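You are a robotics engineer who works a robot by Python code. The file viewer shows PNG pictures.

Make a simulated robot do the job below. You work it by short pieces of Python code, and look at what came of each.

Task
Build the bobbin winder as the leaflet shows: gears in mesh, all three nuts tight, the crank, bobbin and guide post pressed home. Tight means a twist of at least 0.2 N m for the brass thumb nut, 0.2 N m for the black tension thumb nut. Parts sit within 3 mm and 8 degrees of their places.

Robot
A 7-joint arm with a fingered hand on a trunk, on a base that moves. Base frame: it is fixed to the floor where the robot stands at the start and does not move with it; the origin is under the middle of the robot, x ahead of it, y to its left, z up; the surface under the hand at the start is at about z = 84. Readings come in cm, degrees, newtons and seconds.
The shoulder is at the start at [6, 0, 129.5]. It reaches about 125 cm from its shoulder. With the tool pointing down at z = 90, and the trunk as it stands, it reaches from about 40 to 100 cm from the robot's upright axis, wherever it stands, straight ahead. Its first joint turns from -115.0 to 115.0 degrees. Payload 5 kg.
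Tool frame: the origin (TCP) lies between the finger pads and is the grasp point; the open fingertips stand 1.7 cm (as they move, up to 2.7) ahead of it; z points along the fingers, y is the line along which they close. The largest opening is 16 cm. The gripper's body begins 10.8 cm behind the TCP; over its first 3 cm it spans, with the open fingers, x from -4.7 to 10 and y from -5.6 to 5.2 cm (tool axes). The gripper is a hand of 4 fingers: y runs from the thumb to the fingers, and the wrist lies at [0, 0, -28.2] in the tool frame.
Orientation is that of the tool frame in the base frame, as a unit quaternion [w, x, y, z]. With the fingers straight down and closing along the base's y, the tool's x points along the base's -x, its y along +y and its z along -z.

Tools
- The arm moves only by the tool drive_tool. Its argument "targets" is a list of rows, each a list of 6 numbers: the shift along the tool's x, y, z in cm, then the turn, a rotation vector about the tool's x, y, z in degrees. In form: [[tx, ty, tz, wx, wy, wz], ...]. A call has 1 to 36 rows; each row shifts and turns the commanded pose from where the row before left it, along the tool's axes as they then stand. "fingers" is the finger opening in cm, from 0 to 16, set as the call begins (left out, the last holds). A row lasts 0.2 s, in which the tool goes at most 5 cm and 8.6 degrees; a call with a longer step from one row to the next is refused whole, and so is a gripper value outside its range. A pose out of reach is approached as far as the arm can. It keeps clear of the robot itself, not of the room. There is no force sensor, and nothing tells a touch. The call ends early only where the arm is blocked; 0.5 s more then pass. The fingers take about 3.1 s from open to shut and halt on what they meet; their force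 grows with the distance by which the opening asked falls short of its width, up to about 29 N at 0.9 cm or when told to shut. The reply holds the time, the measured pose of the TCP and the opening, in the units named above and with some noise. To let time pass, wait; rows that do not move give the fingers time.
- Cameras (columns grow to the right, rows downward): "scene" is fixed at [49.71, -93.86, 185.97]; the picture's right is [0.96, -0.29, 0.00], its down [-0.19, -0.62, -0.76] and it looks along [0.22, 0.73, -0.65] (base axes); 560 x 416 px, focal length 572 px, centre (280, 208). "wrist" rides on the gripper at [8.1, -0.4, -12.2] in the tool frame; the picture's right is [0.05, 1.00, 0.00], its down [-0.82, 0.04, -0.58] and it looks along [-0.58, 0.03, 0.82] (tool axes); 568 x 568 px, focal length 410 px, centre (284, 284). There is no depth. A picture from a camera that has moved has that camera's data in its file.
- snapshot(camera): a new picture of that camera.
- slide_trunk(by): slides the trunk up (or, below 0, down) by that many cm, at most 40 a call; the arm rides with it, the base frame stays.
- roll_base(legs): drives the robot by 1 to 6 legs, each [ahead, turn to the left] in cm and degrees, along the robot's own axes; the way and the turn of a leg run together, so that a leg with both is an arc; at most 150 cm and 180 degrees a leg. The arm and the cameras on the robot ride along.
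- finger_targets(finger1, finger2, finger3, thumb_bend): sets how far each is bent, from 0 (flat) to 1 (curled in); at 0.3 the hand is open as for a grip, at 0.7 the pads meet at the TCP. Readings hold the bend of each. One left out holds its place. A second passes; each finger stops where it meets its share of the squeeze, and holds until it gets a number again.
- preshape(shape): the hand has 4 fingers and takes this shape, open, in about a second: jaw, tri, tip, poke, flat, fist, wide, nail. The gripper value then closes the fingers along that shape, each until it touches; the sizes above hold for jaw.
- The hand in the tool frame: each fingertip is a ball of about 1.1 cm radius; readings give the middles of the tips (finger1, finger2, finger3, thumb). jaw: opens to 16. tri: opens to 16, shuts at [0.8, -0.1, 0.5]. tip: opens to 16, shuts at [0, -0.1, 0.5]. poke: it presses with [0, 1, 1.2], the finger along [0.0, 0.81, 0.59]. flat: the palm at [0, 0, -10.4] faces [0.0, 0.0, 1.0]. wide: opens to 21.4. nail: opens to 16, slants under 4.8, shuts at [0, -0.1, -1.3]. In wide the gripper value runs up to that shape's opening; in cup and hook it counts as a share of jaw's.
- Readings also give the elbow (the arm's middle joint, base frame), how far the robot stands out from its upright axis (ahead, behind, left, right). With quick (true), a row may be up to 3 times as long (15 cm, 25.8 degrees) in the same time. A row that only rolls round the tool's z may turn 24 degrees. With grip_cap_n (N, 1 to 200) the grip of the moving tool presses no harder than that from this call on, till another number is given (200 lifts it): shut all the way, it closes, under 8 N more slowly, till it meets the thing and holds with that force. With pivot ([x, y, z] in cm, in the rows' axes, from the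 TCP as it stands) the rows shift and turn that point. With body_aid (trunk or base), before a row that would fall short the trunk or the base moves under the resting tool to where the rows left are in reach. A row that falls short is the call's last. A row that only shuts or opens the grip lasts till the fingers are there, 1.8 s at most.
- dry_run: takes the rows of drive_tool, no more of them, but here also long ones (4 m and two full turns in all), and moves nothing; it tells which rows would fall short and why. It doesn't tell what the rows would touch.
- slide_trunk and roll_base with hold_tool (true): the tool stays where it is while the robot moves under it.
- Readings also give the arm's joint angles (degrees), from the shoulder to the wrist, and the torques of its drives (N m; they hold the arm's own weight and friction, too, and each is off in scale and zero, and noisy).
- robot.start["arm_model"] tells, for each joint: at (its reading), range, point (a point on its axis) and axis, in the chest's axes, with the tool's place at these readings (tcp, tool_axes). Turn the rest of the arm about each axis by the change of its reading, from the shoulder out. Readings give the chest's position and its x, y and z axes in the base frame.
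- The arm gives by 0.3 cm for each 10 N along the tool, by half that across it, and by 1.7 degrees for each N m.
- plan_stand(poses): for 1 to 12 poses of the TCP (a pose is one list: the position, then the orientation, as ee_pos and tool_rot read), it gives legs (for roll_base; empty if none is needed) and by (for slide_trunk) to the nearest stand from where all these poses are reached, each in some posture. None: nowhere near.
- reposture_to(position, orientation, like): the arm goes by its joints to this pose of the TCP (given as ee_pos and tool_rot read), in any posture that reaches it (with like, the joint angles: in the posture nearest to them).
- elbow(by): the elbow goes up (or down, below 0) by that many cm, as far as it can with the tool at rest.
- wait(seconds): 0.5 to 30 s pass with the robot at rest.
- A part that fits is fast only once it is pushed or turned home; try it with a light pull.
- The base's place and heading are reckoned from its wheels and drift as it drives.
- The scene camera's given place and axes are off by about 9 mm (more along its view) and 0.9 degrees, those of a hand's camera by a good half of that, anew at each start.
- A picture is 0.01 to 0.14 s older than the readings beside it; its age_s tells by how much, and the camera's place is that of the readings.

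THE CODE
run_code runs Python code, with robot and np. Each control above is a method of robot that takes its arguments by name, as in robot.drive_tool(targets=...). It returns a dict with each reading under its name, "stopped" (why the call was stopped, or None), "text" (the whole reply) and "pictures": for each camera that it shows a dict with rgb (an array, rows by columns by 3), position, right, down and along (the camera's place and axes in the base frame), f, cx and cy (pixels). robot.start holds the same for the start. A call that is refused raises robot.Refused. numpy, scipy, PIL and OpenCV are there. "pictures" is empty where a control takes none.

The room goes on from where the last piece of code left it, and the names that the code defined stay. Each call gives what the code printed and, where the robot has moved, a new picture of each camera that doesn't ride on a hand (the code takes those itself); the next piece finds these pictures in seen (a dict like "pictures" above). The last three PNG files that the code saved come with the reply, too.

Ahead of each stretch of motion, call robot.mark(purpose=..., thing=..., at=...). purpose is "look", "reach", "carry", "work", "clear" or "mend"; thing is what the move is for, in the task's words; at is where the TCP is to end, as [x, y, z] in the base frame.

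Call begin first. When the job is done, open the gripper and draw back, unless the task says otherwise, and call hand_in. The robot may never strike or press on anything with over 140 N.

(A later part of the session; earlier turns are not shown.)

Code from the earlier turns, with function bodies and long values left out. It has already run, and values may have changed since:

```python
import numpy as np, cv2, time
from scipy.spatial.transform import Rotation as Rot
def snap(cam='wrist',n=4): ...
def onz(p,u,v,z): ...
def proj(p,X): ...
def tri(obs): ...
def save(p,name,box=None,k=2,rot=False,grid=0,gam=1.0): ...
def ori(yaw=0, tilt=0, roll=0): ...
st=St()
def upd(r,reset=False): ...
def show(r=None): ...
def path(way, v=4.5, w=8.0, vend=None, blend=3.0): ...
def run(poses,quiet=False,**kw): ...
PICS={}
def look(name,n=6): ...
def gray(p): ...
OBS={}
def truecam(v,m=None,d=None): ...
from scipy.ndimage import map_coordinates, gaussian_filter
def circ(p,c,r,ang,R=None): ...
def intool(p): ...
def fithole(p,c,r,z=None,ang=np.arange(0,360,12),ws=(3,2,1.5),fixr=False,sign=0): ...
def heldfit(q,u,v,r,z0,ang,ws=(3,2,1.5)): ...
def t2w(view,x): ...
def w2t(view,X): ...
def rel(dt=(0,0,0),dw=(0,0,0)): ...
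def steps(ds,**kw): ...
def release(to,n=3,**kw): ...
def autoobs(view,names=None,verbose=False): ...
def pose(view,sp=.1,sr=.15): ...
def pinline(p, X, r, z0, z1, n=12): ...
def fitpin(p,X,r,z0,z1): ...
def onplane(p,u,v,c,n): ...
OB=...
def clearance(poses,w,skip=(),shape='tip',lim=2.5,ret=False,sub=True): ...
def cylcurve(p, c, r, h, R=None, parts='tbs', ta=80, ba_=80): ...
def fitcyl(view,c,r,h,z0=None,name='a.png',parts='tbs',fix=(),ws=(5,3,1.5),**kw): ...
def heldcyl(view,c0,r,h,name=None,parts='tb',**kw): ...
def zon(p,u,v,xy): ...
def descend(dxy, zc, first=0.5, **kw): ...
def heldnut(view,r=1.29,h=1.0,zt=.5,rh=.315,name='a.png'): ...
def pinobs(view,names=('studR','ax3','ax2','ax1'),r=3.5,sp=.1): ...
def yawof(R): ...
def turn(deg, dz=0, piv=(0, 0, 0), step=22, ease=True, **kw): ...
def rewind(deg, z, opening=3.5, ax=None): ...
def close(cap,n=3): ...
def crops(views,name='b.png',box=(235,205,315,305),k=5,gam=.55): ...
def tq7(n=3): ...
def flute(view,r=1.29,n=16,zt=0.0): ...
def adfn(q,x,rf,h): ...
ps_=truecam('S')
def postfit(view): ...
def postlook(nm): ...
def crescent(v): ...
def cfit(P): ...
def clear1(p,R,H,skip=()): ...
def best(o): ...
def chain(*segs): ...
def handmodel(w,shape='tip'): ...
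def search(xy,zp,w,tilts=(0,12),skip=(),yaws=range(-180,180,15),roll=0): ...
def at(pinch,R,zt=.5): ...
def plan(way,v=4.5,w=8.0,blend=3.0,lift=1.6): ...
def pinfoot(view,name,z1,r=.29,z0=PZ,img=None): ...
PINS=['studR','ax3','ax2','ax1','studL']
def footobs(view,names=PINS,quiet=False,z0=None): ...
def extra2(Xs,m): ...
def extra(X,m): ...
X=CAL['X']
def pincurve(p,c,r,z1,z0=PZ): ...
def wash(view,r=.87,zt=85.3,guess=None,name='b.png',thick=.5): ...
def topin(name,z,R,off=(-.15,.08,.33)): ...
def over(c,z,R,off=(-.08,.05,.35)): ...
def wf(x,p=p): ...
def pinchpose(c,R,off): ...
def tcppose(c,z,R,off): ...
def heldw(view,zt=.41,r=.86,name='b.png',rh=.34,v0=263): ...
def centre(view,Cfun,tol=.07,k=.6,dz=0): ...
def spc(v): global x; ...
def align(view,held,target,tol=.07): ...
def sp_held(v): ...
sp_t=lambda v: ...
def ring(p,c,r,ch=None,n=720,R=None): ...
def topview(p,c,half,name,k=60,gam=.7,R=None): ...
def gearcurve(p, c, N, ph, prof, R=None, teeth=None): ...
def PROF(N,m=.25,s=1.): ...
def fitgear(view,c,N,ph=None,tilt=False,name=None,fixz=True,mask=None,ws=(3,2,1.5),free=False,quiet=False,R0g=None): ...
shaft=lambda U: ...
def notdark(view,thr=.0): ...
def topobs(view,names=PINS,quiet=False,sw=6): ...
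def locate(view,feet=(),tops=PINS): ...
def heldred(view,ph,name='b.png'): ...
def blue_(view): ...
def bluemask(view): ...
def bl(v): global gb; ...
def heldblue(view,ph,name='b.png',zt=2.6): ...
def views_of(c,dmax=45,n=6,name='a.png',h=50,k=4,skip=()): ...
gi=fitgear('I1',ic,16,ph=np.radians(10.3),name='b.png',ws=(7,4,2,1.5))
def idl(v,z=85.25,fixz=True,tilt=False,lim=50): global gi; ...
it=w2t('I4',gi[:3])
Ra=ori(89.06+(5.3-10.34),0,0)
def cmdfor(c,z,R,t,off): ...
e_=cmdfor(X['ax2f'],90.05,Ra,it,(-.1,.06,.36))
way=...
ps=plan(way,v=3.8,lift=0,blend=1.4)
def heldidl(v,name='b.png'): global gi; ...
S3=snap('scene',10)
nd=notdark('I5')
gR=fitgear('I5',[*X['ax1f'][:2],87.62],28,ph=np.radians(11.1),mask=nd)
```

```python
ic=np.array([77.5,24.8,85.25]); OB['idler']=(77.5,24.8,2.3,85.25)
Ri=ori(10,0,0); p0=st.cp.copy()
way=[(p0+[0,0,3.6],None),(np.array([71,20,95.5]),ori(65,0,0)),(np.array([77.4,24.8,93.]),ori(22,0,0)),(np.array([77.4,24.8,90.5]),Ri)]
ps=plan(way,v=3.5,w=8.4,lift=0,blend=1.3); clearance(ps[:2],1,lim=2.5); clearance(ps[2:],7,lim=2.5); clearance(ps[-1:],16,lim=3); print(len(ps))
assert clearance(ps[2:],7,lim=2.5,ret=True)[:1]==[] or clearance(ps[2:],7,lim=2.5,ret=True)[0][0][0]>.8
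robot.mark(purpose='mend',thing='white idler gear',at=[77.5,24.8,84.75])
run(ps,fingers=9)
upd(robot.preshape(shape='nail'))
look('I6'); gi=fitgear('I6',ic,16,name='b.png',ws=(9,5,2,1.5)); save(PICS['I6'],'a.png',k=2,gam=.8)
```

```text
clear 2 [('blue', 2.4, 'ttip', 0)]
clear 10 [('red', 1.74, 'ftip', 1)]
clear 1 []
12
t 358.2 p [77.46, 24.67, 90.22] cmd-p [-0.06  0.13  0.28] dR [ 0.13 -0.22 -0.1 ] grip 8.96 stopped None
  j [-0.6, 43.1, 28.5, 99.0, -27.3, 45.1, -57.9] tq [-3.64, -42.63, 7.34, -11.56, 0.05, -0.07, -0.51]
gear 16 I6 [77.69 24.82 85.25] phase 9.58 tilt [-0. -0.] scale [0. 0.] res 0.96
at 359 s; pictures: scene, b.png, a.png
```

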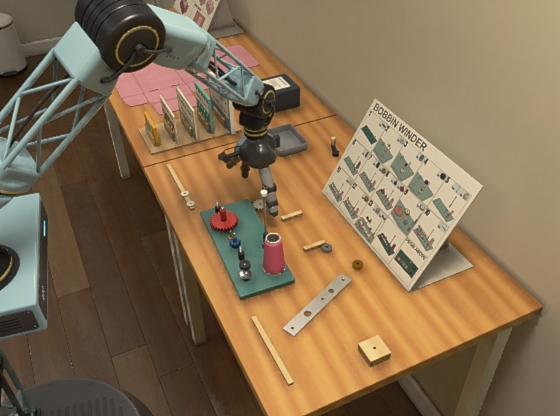

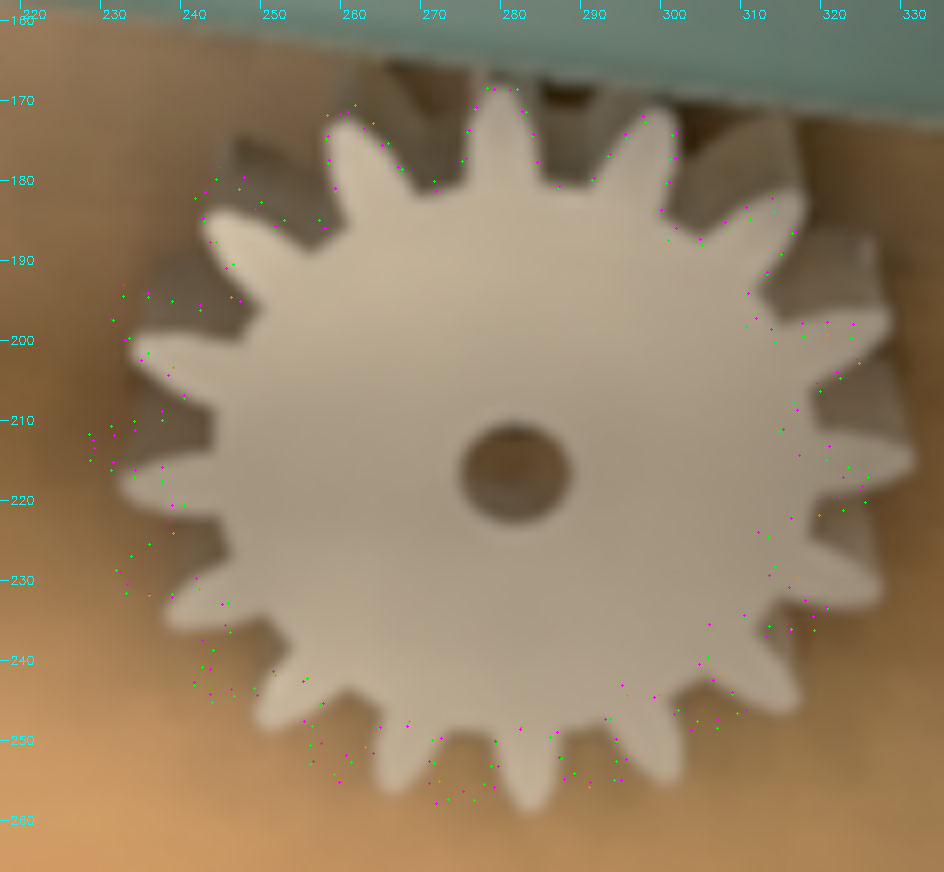

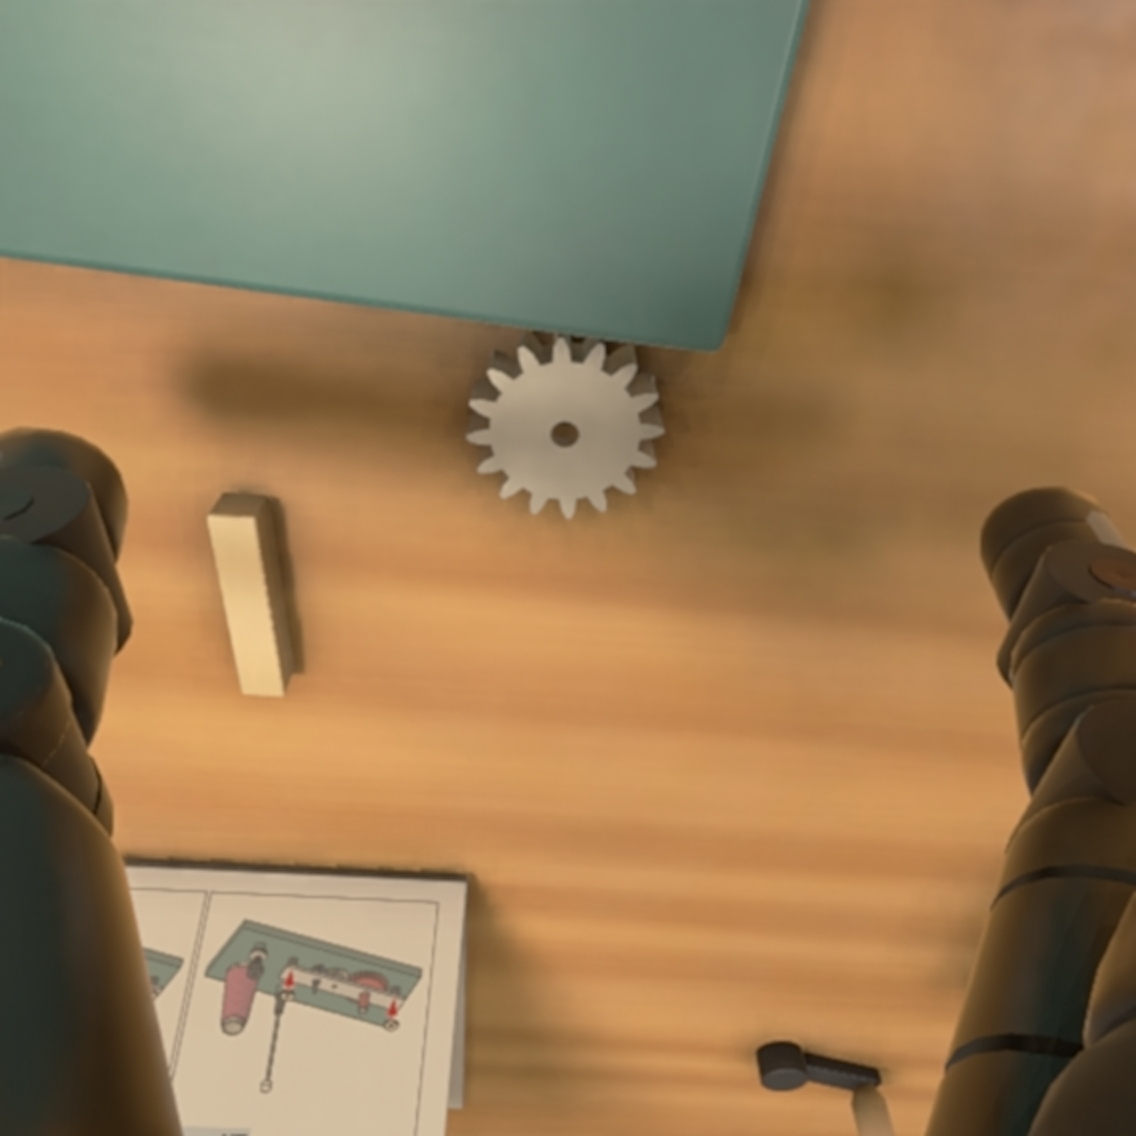

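```python
p=truecam('I6'); c=onz(p,282,216.5,85.25)
gi=fitgear('I6',c,16,name='b.png',ws=(3,2,1.5)); ph=np.degrees(gi[3])%22.5
print('gap yaws',[(ph+11.25-90)%22.5+22.5*k for k in (-1,0,1)], 'plate edge',onz(p,282,166.5,85.75),onz(p,358,175,85.75),onz(p,100,138,85.75))
save(PICS['I6'],'a.png',(365,505,460,568),k=10,gam=.6,grid=10); save(PICS['I1'],'c.png',(70,325,170,465),k=7,gam=.6,grid=10)
```

```text
gear 16 I6 [77.67 25.02 85.25] phase 15.28 tilt [0. 0.] scale [0. 0.] res 0.08
gap yaws [np.float64(-18.465795385874394), np.float64(4.034204614125606), np.float64(26.534204614125606)] plate edge [75.25 24.47 85.75] [74.89 27.6  85.75] [75.75 17.29 85.75]
at 359 s; pictures: b.png, a.png, c.png
```

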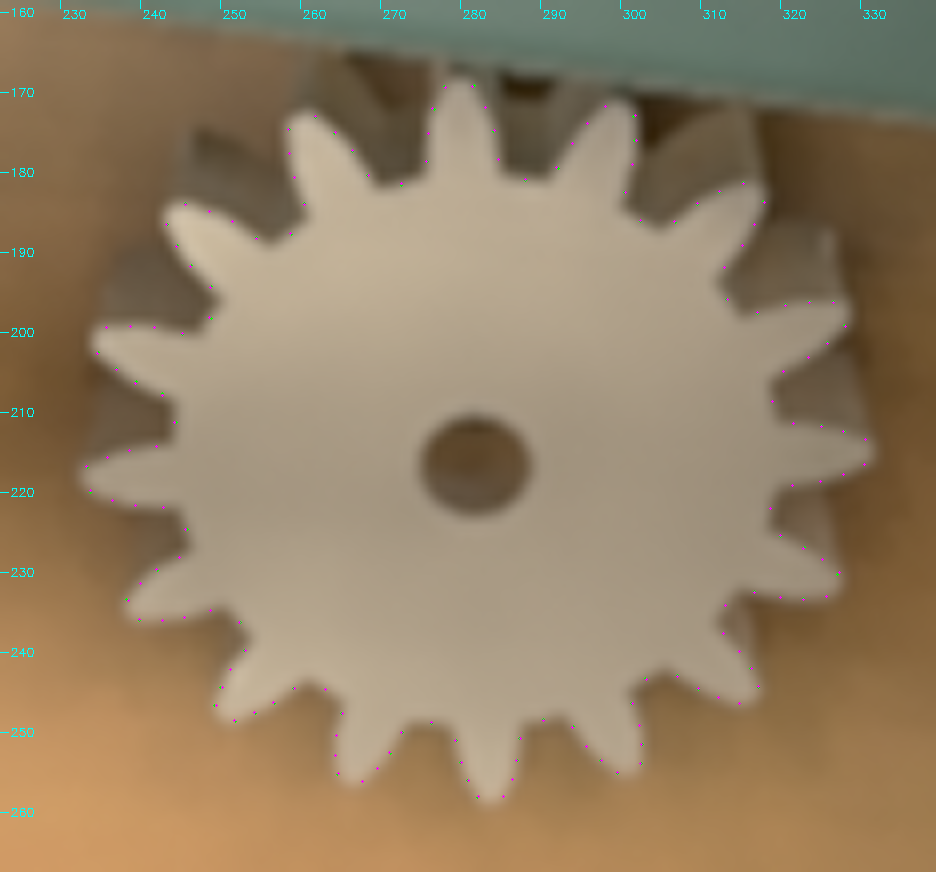

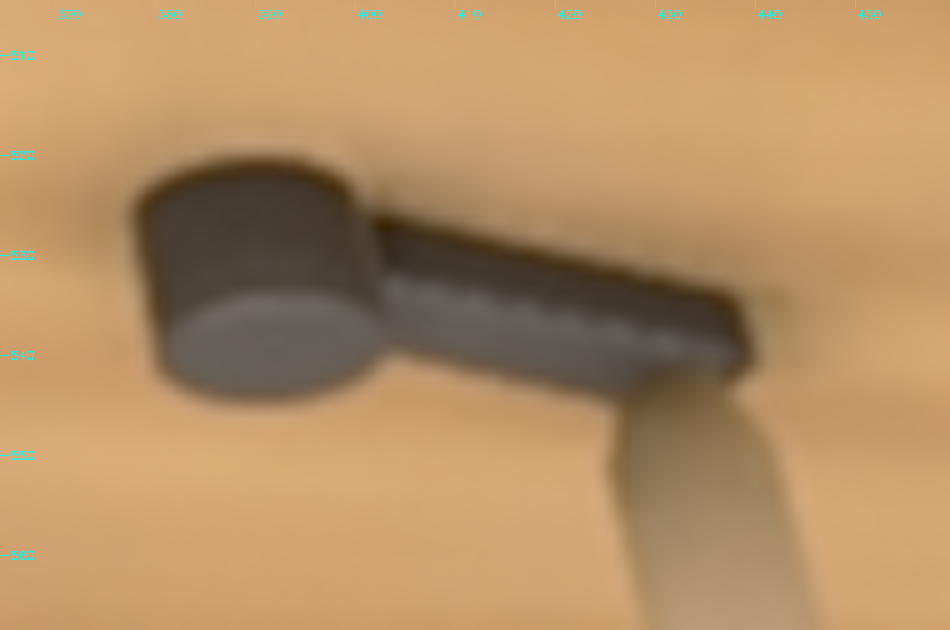

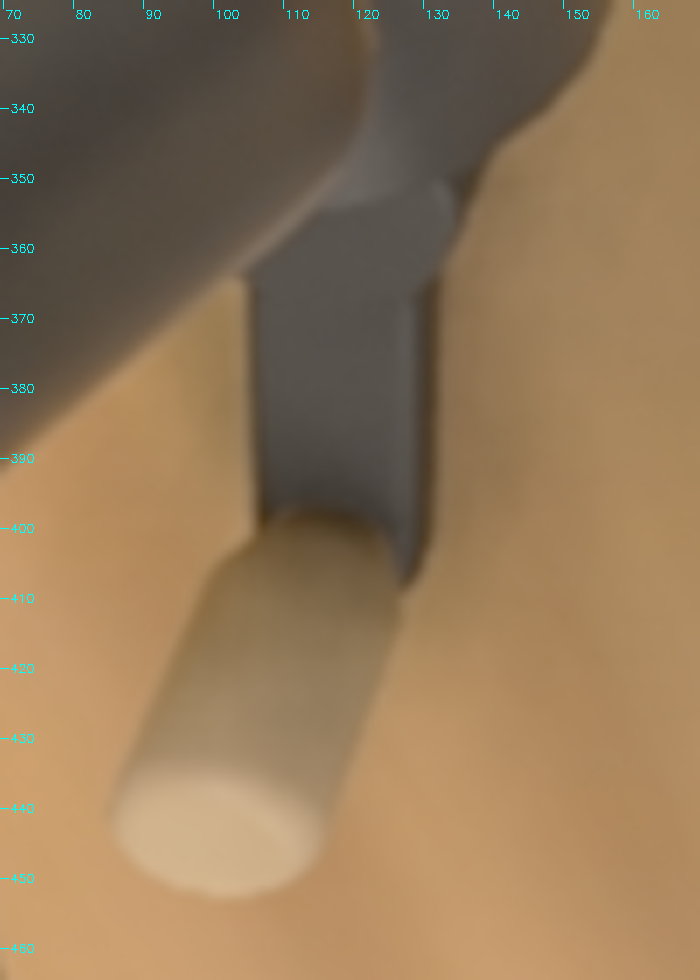

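```python
Ri=ori(4.03,0,0); ic=gi[:3].copy(); off=st.cp-t2w('I6',[0,0,0]); print(off)
tg=tcppose(ic,86.6,Ri,[off[0],off[1],.33])
ps=path([(tg,Ri)],.38,8); print(len(ps))
r=run(ps,fingers=4.7); print(r['fingertips'])
while r['grip_width']>4.95: r=release(4.7,2)
look('I7'); gi=fitgear('I7',ic,16,ph=gi[3],ws=(5,2,1.5),mask=lambda U:np.abs(U[:,0]-273)<60); pc=t2w('I7',[0,-.13,0]); d=gi[:2]-pc[:2]; print(pc,d,r['fingertips'])
assert np.linalg.norm(d)<.4
descend(d*.6,st.cp[2]-(pc[2]-84.72))
look('I8'); gi=fitgear('I8',gi[:3],16,ph=gi[3],ws=(5,2,1.5),fixz=False,mask=lambda U:np.abs(U[:,0]-273)<60); print(w2t('I8',gi[:3]),t2w('I8',[0,-.13,0])); save(PICS['I8'],'a.png',(150,190,400,360),k=4,gam=.6)
```

```text
[0.04 0.1  0.34]
11
t 361.8 p [77.87, 25.08, 86.57] cmd-p [-0.17  0.18  0.36] dR [ 0.34  0.13 -0.1 ] grip 4.9 stopped None
  j [-3.3, 45.7, 25.2, 98.5, -27.6, 42.1, -51.5] tq [-3.64, -44.08, 7.37, -11.22, 0.03, -0.28, -0.6]
[[3.0, 12.39, -1.45], [0.04, 3.43, -1.22], [-3.04, 12.04, -1.12], [0.05, -3.82, -1.04]]
gear 16 I7 [77.72 24.96 85.25] phase 15.38 tilt [0. 0.] scale [-0. -0.] res 0.11
[77.77 25.   86.63] [-0.05 -0.03] [[3.0, 12.39, -1.45], [0.04, 3.43, -1.22], [-3.04, 12.04, -1.12], [0.05, -3.82, -1.04]]
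t 363.0 p [77.79, 25.18, 84.71] cmd-p [-0.12  0.06  0.31] dR [ 0.45  0.13 -0.21] grip 4.82 stopped None
  j [-3.9, 47.1, 24.4, 98.6, -28.3, 40.5, -50.9] tq [-3.96, -44.22, 7.12, -11.01, 0.04, -0.21, -0.55]
gear 16 I8 [77.84 24.92 85.08] phase 15.38 tilt [0. 0.] scale [ 0. -0.] res 0.11
[-0.05 -0.16 -0.55] [77.79 24.94 84.53]
at 363 s; pictures: scene, a.png
```

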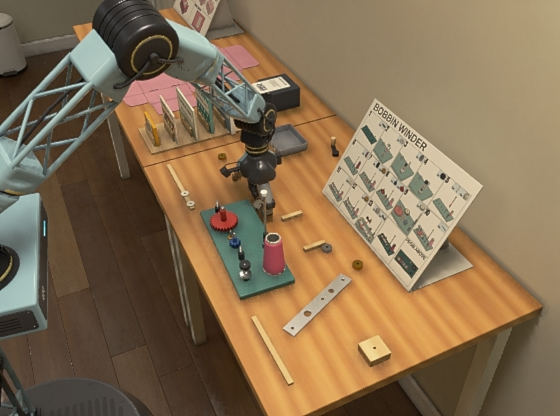

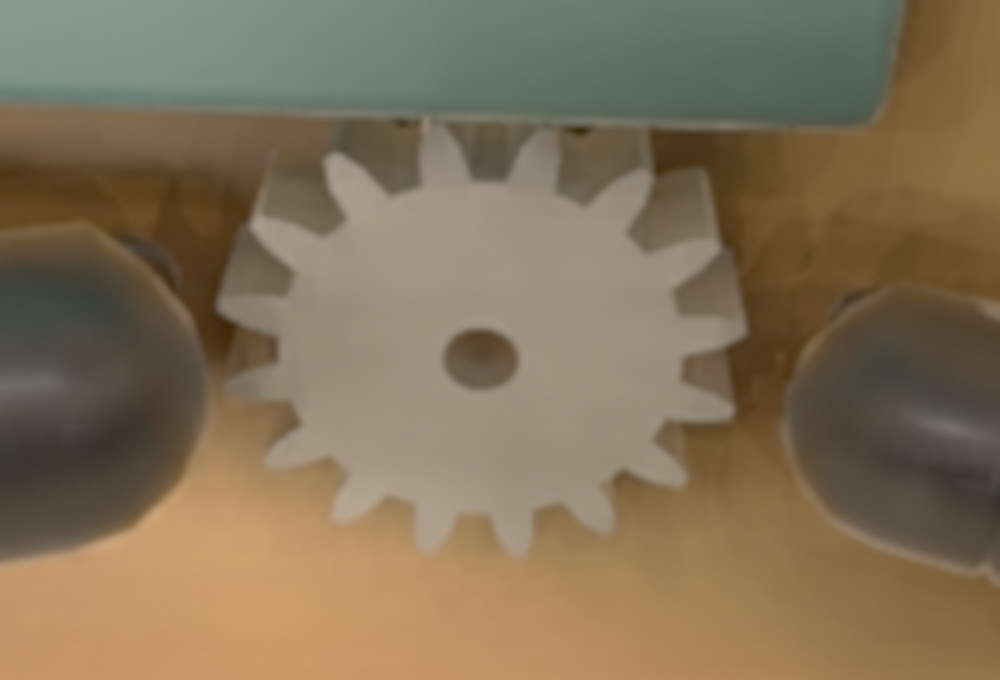

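```python
r=close(7,1); show(); print(r['fingertips'])
def idl(v,name=None):
    global gi
    gi=fitgear(v,t2w(v,it),16,ph=gi[3],ws=(5,2,1.5),fixz=False,tilt=True,name=name,mask=lambda U:np.abs(U[:,0]-272)<46); t=w2t(v,gi[:3]); print('   tool',t); return t
it=np.array([-.05,-.16,-.55])
look('I9',2); it=idl('I9')
steps([[0,0,.4],[0,0,.8],[0,0,.3]]); print(st.r['fingertips'])
look('I10',2); it=idl('I10')
r=robot.wait(seconds=1.0); upd(r); print(r['grip_width'],r['fingertips'])
look('I11',3); it=idl('I11','b.png'); save(PICS['I11'],'a.png',(150,190,400,360),k=4,gam=.6)
```

```text
t 364.5 p [77.67, 25.21, 84.74] cmd-p [0.   0.03 0.28] dR [ 0.34  0.13 -0.21] grip 3.43 stopped None
  j [-3.9, 47.1, 24.4, 98.7, -28.3, 40.4, -50.9] tq [-2.5, -43.48, 6.6, -11.63, -0.16, -0.24, -0.71]
[[2.98, 11.4, -0.63], [-0.01, 2.67, -1.23], [-2.98, 10.96, -0.26], [-0.05, -3.23, -1.3]]
gear 16 I9 [77.77 25.15 85.23] phase 15.65 tilt [ 0.79 -0.17] scale [ 0. -0.] res 0.11
   tool [-0.06 -0.13 -0.56]
t 365.4 p [77.85, 24.94, 86.27] cmd-p [-0.18  0.3   0.25] dR [ 0.22  0.24 -0.1 ] grip 3.43 stopped None
  j [-3.4, 45.9, 25.0, 98.7, -27.7, 41.6, -51.4] tq [-3.72, -42.44, 6.89, -11.37, 0.01, -0.14, -0.62]
[[3.08, 9.99, 0.27], [-0.01, 2.67, -1.23], [-2.95, 10.65, 0.02], [-0.05, -3.23, -1.3]]
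gear 16 I10 [77.92 25.03 86.92] phase 15.57 tilt [ 0.7  -0.25] scale [ 0. -0.] res 0.14
   tool [-0.07 -0.13 -0.55]
3.43 [[3.06, 9.86, 0.28], [-0.01, 2.67, -1.23], [-2.95, 10.65, 0.02], [-0.05, -3.23, -1.3]]
gear 16 I11 [77.92 25.04 86.86] phase 15.56 tilt [ 0.57 -0.22] scale [ 0. -0.] res 0.12
   tool [-0.07 -0.13 -0.55]
at 366 s; pictures: scene, b.png, a.png
```

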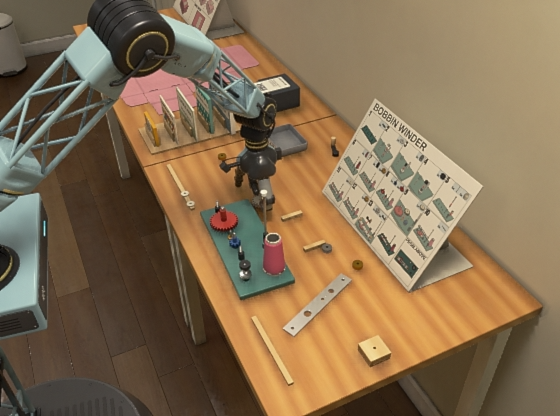

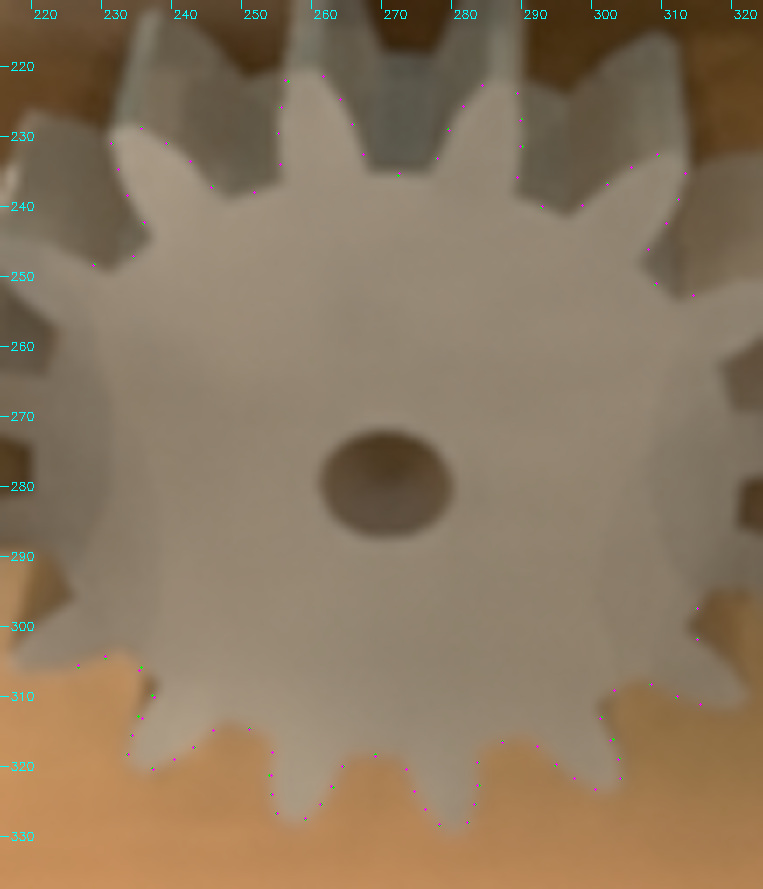

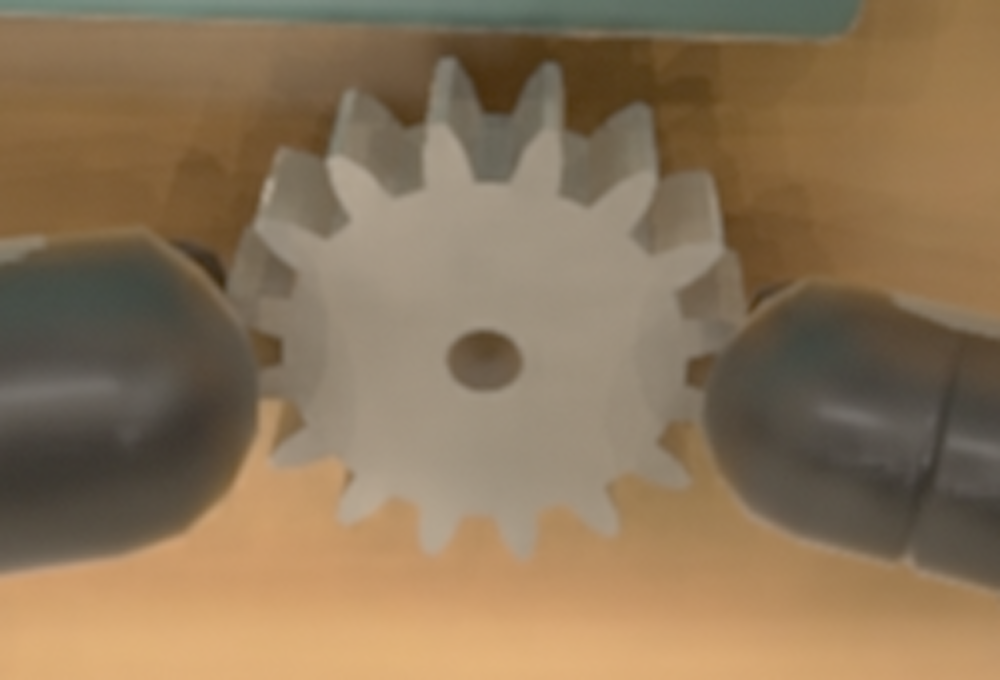

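```python
OB.pop('idler',None); Ra=ori(4.03+95.4-15.56,0,0)
e_=cmdfor(X['ax2f'],90.05,Ra,it,(-.02,.16,.34))
way=[(st.cp+[0,0,3.5],None),(np.array([73.5,21.5,94.8]),ori(42,0,0)),(e_+[0,.1,4.2],Ra),(e_+[0,0,1.3],Ra),(e_,Ra)]
ps=plan(way,v=3.0,w=8.4,lift=0,blend=1.2); clearance(ps,4.0,lim=2.5); print(np.round([p for p,R in ps],1))
assert clearance(ps,4.0,lim=2.5,ret=True)[0][0][0]>.7
robot.mark(purpose='carry',thing='white idler gear',at=[66.84,13.39,87.1])
run(ps)
def heldidl(v,name='b.png'):
    global gi
    c=t2w(v,it); gi=fitgear(v,c,16,ph=np.radians(5.3),name=name,ws=(4,2,1.5),fixz=False,tilt=True,mask=lambda U:np.abs(U[:,0]-272)<46)
    R=Rot.from_rotvec([gi[4],gi[5],0]); F=gi[:3]-R.apply([0,0,1.2]); print('tool',w2t(v,gi[:3]),'foot',F,'needed',X['ax2f'][:2]-F[:2]); return F
look('I12'); locate('I12',tops=['studR','studL']); F=heldidl('I12'); save(PICS['I12'],'a.png',k=2,gam=.8)
```

```text
clear 14 [('red', 0.88, 'ftip', 9), ('redG', 1.51, 'ftip', 13), ('ax2', 1.81, 'ttip', 13), ('plate', 1.83, 'ttip', 0), ('blueG', 1.93, 'ttip', 13), ('table', 2.18, 'ttip', 0), ('knob', 2.35, 'body', 13), ('blueH', 2.36, 'ttip', 13), ('w2', 2.49, 'ttip', 13)]
[[77.7 25.2 87.9]
 [77.4 25.  90.3]
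 [76.5 24.2 91.3]
 [75.7 23.4 92.3]
 [74.8 22.7 93.3]
 [73.9 21.9 94.3]
 [72.8 20.7 94.7]
 [71.6 19.2 94.6]
 [70.3 17.8 94.4]
 [69.  16.3 94.3]
 [67.7 14.8 94.2]
 [66.7 13.6 93.2]
 [66.7 13.5 91. ]
 [66.7 13.5 89.8]]
t 369.6 p [66.68, 13.58, 89.33] cmd-p [ 0.   -0.08  0.51] dR [-0.01 -0.16  0.36] grip 3.43 stopped None
  j [22.2, 39.0, 45.1, 120.5, -45.0, 39.2, -119.8] tq [-3.58, -34.45, 9.84, -9.28, 0.13, -0.08, -0.62]
tops I12 []
gear 16 I12 [66.7  13.53 90.  ] phase 4.99 tilt [0.28 1.01] scale [ 0. -0.] res 0.1
tool [-0.04 -0.13 -0.6 ] foot [66.67 13.54 88.8 ] needed [ 0.17 -0.15]
at 370 s; pictures: scene, b.png, a.png
```

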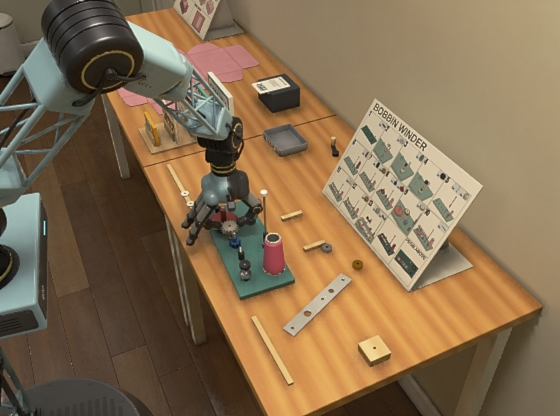

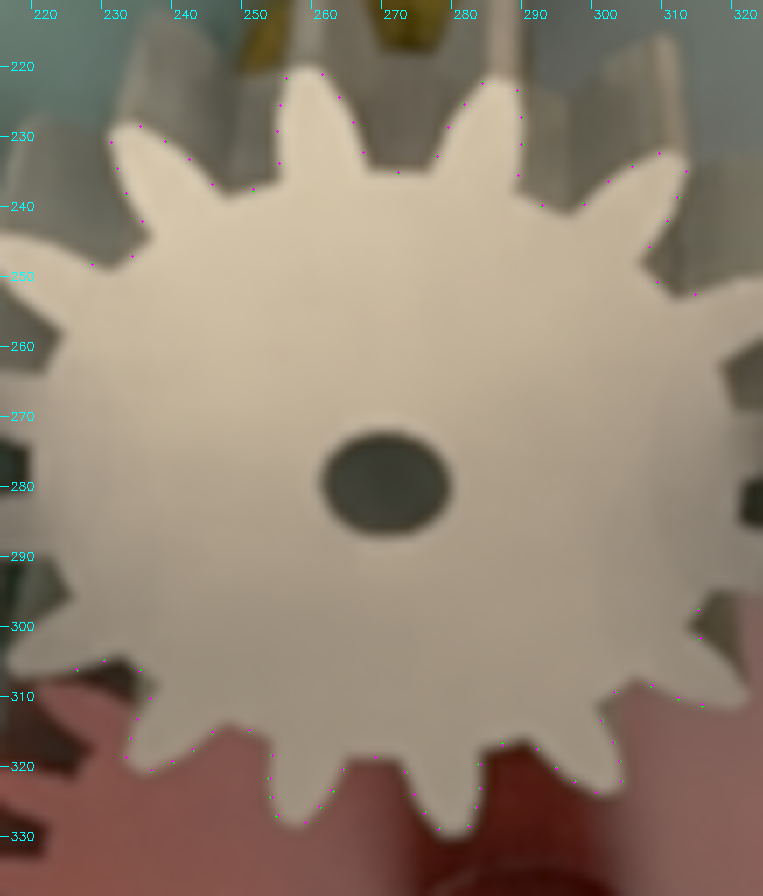

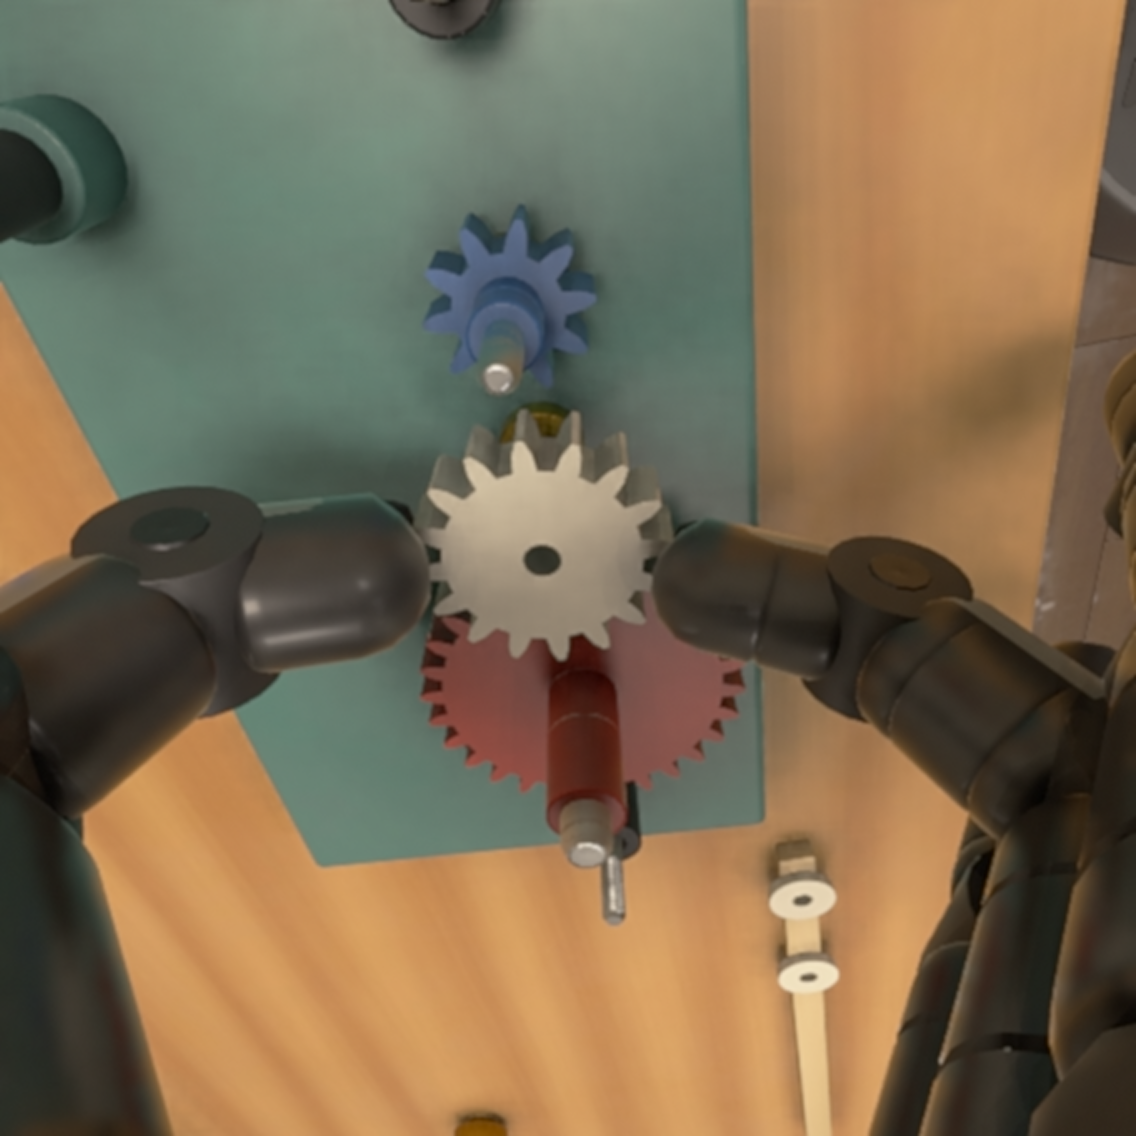

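```python
def redfit(v,**kw):
    nd=notdark(v); p=truecam(v); c=np.r_[X['ax1f'][:2],87.62]; a=proj(p,c); b=proj(p,c+[0,0,4.3]); 
    def off_shaft(U):
        t=np.clip((U-a)@(b-a)/((b-a)@(b-a)),0,1); return np.linalg.norm(U-a-np.outer(t,b-a),axis=1)>24
    return fitgear(v,c,28,ph=gR[3],mask=lambda U:nd(U)&off_shaft(U),ws=(4,2,1.5),**kw)
for v in ('U3','U5','U6'): redfit(v)
def topc(v,c,r,sw=7):
    p=truecam(v); g=gaussian_filter(gray(p),.8); uv=proj(p,c); U,N=circ(p,c,r,np.arange(0,360,20)); sm=lambda P:map_coordinates(g,[P[:,1],P[:,0]],order=1,mode='nearest')
    bst=max((np.percentile(sm(U+[du,dv]-1.3*N)-sm(U+[du,dv]+1.3*N),25),du,dv) for du in range(-sw,sw+1) for dv in range(-sw,sw+1))
    C,rr,E,res=fithole(p,onz(p,uv[0]+bst[1],uv[1]+bst[2],c[2]),r,ws=(2,1.5)); return proj(p,C),round(rr,3),round(res,2),round(bst[0],1)
for v in ('U3','U5','U6','I5','I12'):
    print(v,topc(v,np.r_[X['ax1f'][:2],91.85],.3), topc(v,np.r_[X['ax3f'][:2],90.42],.2), topc(v,X['studLt'],.21))
A=[(truecam(v),*topc(v,np.r_[X['ax1f'][:2],91.85],.3)[0]) for v in ('U3','U5','U6','R6')]; print(tri(A))
```

```text
gear 28 U3 [66.31 18.94 87.62] phase 11.22 tilt [ 0. -0.] scale [0. 0.] res 0.21
gear 28 U5 [66.31 18.92 87.62] phase 11.18 tilt [ 0. -0.] scale [0. 0.] res 0.18
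gear 28 U6 [66.3  18.88 87.62] phase 11.23 tilt [ 0. -0.] scale [0. 0.] res 0.11
U3 (array([282.14, 447.55]), np.float64(0.339), 0.27, np.float32(97.8)) (array([260.48, 240.61]), np.float64(0.177), 0.55, np.float32(2.1)) (array([285.99, 492.91]), np.float64(0.204), 0.09, np.float32(34.0))
U5 (array([290.18, 470.83]), np.float64(0.34), 0.28, np.float32(74.9)) (array([277.21, 271.12]), np.float64(0.216), 0.11, np.float32(16.3)) (array([292.48, 513.92]), np.float64(0.196), 0.1, np.float32(16.1))
U6 (array([293.67, 491.71]), np.float64(0.345), 0.33, np.float32(60.3)) (array([274.91, 273.97]), np.float64(0.199), 0.19, np.float32(63.2)) (array([286.21, 534.62]), np.float64(0.247), 0.7, np.float32(0.5))
I5 (array([293.78, 402.66]), np.float64(0.342), 0.38, np.float32(42.8)) (array([255.51, 181.28]), np.float64(0.197), 0.2, np.float32(49.2)) (array([307.39, 432.09]), np.float64(0.197), 0.4, np.float32(7.1))
I12 (array([293.36, 426.66]), np.float64(0.333), 0.27, np.float32(24.3)) (array([248.68, 188.53]), np.float64(0.195), 0.13, np.float32(38.4)) (array([308.59, 452.91]), np.float64(0.202), 0.28, np.float32(6.4))
(array([66.28, 19.13, 91.72]), [0.0266549997624616, 0.013839457835904036, 0.030620949359507547, 0.013285075363188906])
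at 370 s; pictures: none, as the robot has not moved
```

```python
def bluefit(v,**kw):
    p=truecam(v); c=np.r_[X['ax3f'][:2],87.62]; uv=proj(p,c)
    return fitgear(v,c,10,ph=np.radians(5.8),mask=lambda U:(U[:,1]<uv[1]+3)&(np.abs(U[:,0]-uv[0])<31),ws=(4,2,1.5),**kw)
b6=bluefit('U6'); X['bluec']=b6[:3].copy(); X['redc']=np.array([66.31,18.93,87.62])
def locgears(v):
    p=truecam(v); b=bluefit(v,quiet=True); r_=redfit(v,quiet=True)
    OBS[(v,'bluec')]=(*proj(p,b[:3]),.5); OBS[(v,'redc')]=(*proj(p,r_[:3]),.4); pose(v,sp=.08); print('phases blue',round(np.degrees(b[3])%36,1),'red',round(np.degrees(r_[3])%(360/28),1))
locgears('I12'); F=heldidl('I12',None); d=X['ax2f'][:2]-F[:2]
steps([np.r_[d*.6,-.2]],quiet=True)
look('I13'); locgears('I13'); F=heldidl('I13',None); d=X['ax2f'][:2]-F[:2]
```

```text
gear 10 U6 [67.13 10.09 87.62] phase 5.67 tilt [-0. -0.] scale [-0. -0.] res 0.36
pose I12 [ 0.07  0.01 -0.03 -0.02 -0.01 -0.02] res [0.0, 0.1, -0.1, -0.1] tcp [66.63 13.52 89.38] cmd [66.68 13.5  89.84]
phases blue 5.7 red 11.2
gear 16 I12 [66.76 13.54 89.98] phase 4.97 tilt [0.26 1.  ] scale [ 0. -0.] res 0.1
tool [-0.04 -0.13 -0.6 ] foot [66.74 13.55 88.78] needed [ 0.1  -0.16]
pose I13 [ 0.01 -0.08 -0.03 -0.01 -0.    0.03] res [-0.1, -0.1, 0.1, -0.0] tcp [66.7  13.37 89.23] cmd [66.74 13.4  89.64]
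phases blue 5.7 red 11.2
gear 16 I13 [66.83 13.39 89.83] phase 4.89 tilt [0.25 0.9 ] scale [ 0. -0.] res 0.09
tool [-0.03 -0.13 -0.61] foot [66.81 13.39 88.63] needed [0.03 0.  ]
at 370 s; pictures: scene
```

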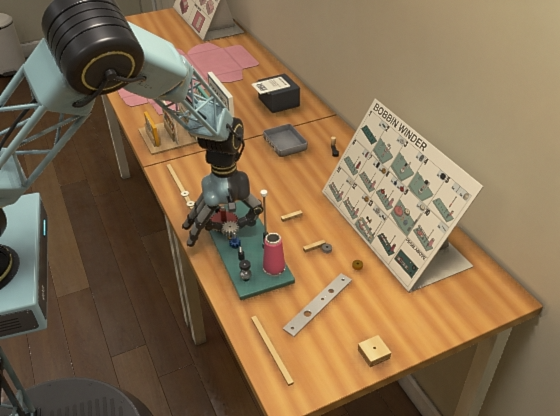

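```python
descend(np.array([.02,0]),st.cp[2]-.85)
look('I14'); locgears('I14'); F=heldidl('I14',None); d=X['ax2f'][:2]-F[:2]
assert np.linalg.norm(w2t('I14',gi[:3])-[-.03,-.13,-.61])<.12 and np.degrees(np.hypot(*gi[4:6]))<5
descend(d*.4,st.cp[2]-.6)
look('I15'); F=heldidl('I15',None)
assert np.linalg.norm(w2t('I15',gi[:3])-[-.03,-.13,-.61])<.15 and np.degrees(np.hypot(*gi[4:6]))<5
descend(np.zeros(2),st.cp[2]-.7)
look('I16'); F=heldidl('I16',None); save(PICS['I16'],'a.png',(150,150,400,440),k=4,gam=.7)
```

```text
t 371.1 p [66.85, 13.39, 88.38] cmd-p [-0.09  0.01  0.41] dR [ 0.15 -0.17  0.36] grip 3.43 stopped None
  j [21.6, 39.8, 44.1, 120.4, -46.0, 38.4, -119.3] tq [-2.35, -34.39, 10.4, -8.65, -0.13, -0.38, -0.55]
pose I14 [ 0.02 -0.08  0.07  0.06  0.   -0.03] res [0.0, -0.3, -0.0, 0.2] tcp [66.77 13.35 88.35] cmd [66.76 13.4  88.79]
phases blue 5.5 red 11.2
gear 16 I14 [66.9  13.37 88.96] phase 4.82 tilt [0.31 0.87] scale [ 0. -0.] res 0.07
tool [-0.03 -0.13 -0.61] foot [66.89 13.37 87.76] needed [-0.04  0.02]
t 372.0 p [66.79, 13.33, 87.84] cmd-p [-0.04  0.08  0.35] dR [-0.01 -0.16  0.36] grip 3.43 stopped None
  j [21.1, 40.2, 43.5, 120.6, -46.7, 37.8, -118.7] tq [-4.1, -34.21, 9.5, -9.19, -0.13, -0.09, -0.53]
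gear 16 I15 [66.74 13.35 88.47] phase 5.0 tilt [0.33 0.78] scale [ 0. -0.] res 0.09
tool [-0.03 -0.13 -0.61] foot [66.72 13.35 87.27] needed [0.12 0.04]
t 372.9 p [66.82, 13.25, 87.02] cmd-p [-0.07  0.16  0.47] dR [ 0.15 -0.17  0.36] grip 3.43 stopped None
  j [20.6, 40.8, 42.8, 120.6, -47.4, 37.2, -118.2] tq [-3.14, -34.42, 9.37, -9.14, 0.0, -0.19, -0.55]
gear 16 I16 [66.83 13.22 87.73] phase 4.95 tilt [0.3  0.95] scale [0. 0.] res 0.1
tool [-0.   -0.12 -0.65] foot [66.81 13.22 86.53] needed [0.03 0.17]
at 373 s; pictures: scene, a.png
```

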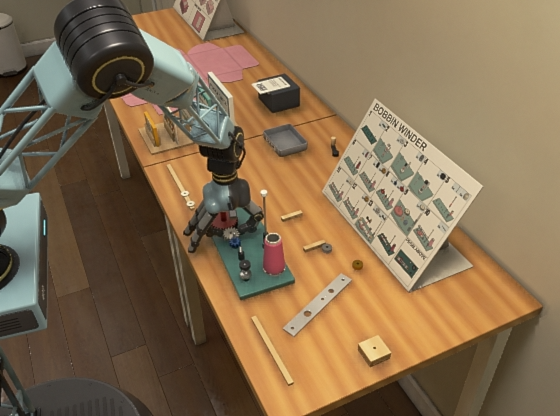

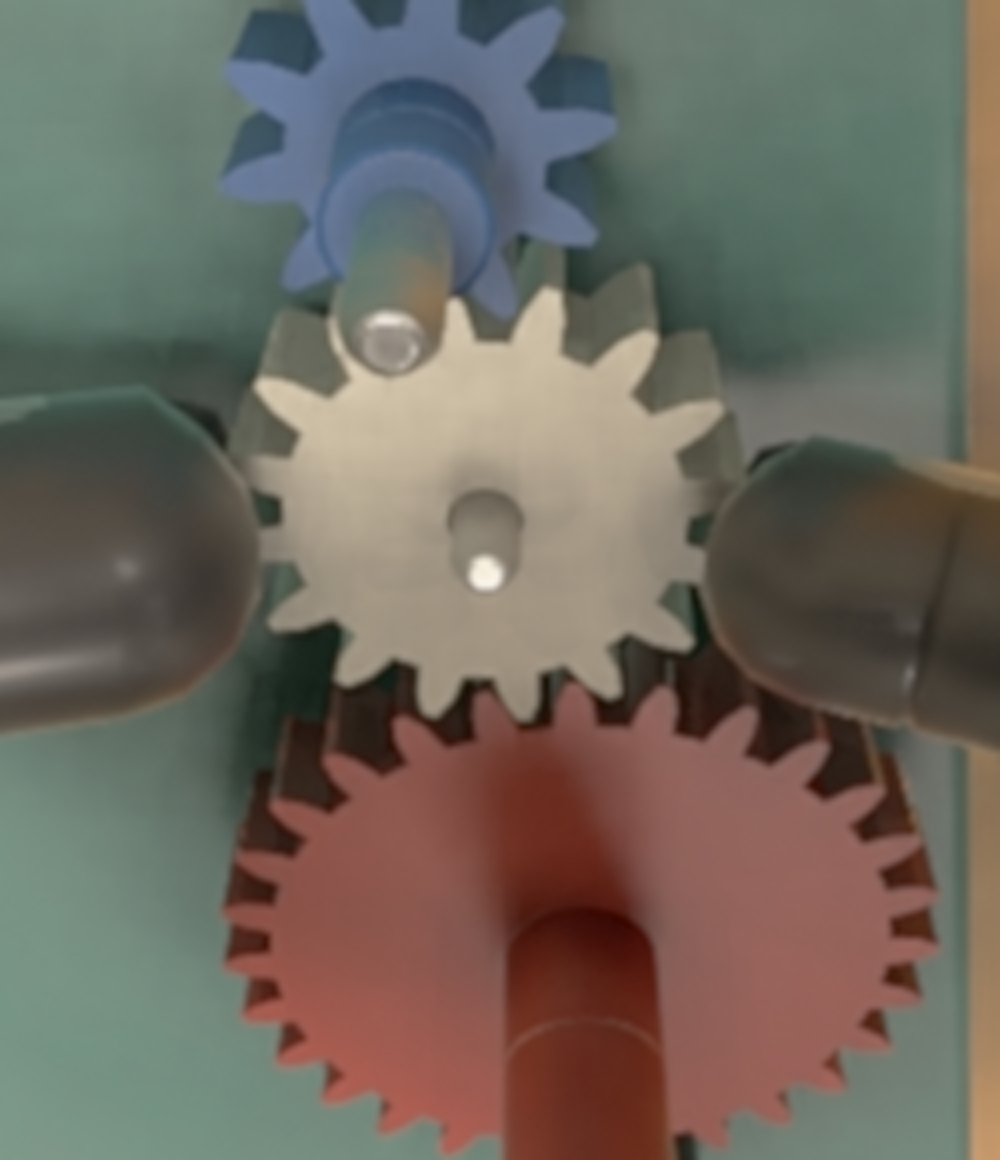

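```python
robot.mark(purpose='clear',thing='white idler gear',at=(st.cp+[0,0,5]).tolist())
release(4.6,2)
look('I17'); locate('I17',tops=['ax2']); F=heldidl('I17',None); save(PICS['I17'],'a.png',(150,130,400,440),k=3,gam=.7)
OB['idlerG']=(*X['ax2f'][:2],2.27,87.63)
H5=['plA','plBig','plId','plBl','plB']; A_,B_=X['plA'],X['plB']; u=(B_-A_)/np.linalg.norm(B_-A_); print(np.degrees(np.arctan2(u[1],u[0])),[round(float((X[n]-A_)@u),2) for n in H5],[round(float(np.cross(u,X[n]-A_)[2]),2) for n in H5])
uu=(X['studRf']-X['studLf'])/np.linalg.norm(X['studRf']-X['studLf']); print(np.degrees(np.arctan2(uu[1],uu[0])),[round(float((X[n+'f']-X['studLf'])@uu),2) for n in PINS[::-1]],[round(float(np.cross(uu,X[n+'f']-X['studLf'])[2]),2) for n in PINS[::-1]])
M=(A_+B_)/2; Rm=Rot.from_euler('z',np.degrees(np.arctan2(u[1],u[0]))-90,degrees=True)
best_=[]
for v in PICS:
    if PICS[v]['f']>500: continue
    q=truecam(v); d=[(X[n]-q['position'])@q['along'] for n in H5]; uv=proj(q,np.array([X[n] for n in H5]))
    if min(d)>3 and (uv>5).all() and (uv<563).all(): best_.append((round(max(d)),v))
print(sorted(best_))
ims=[topview(truecam(v),M,12,None,k=40,R=Rm)[400:560] for v in ('D1','Q1','F0','E1')]; save(np.vstack(ims),'b.png',k=1,gam=.8)
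```

```text
tops I17 [('ax2', [0.2, -1.3])]
pose I17 [ 0.01  0.03  0.02 -0.    0.    0.  ] res [-0.0, 0.0] tcp [66.71 13.26 87.12] cmd [66.75 13.41 87.49]
gear 16 I17 [66.82 13.25 87.74] phase 4.97 tilt [ 0.15 -0.09] scale [-0.  0.] res 0.11
tool [-0.   -0.11 -0.62] foot [66.82 13.25 86.54] needed [0.02 0.14]
32.03745205264366 [0.0, 5.3, 10.86, 14.16, 18.81] [0.0, 0.0, -0.01, -0.0, 0.0]
-84.69517228118518 [0.0, 5.34, 10.91, 14.22, 18.88] [0.0, -0.01, -0.01, -0.01, -0.0]
[(28, 'D7'), (28, 'E6'), (29, 'C4'), (30, 'D6'), (30, 'E5'), (31, 'D5'), (31, 'E4'), (32, 'E3'), (33, 'C3'), (33, 'D4'), (33, 'N7'), (35, 'Q5'), (37, 'Q4'), (38, 'Q3'), (42, 'P11'), (42, 'P12'), (42, 'P13'), (42, 'P14'), (42, 'P8'), (42, 'P9'), (43, 'P10'), (43, 'P7'), (44, 'P6'), (46, 'P5'), (47, 'F0')]
at 374 s; pictures: scene, a.png, b.png
```

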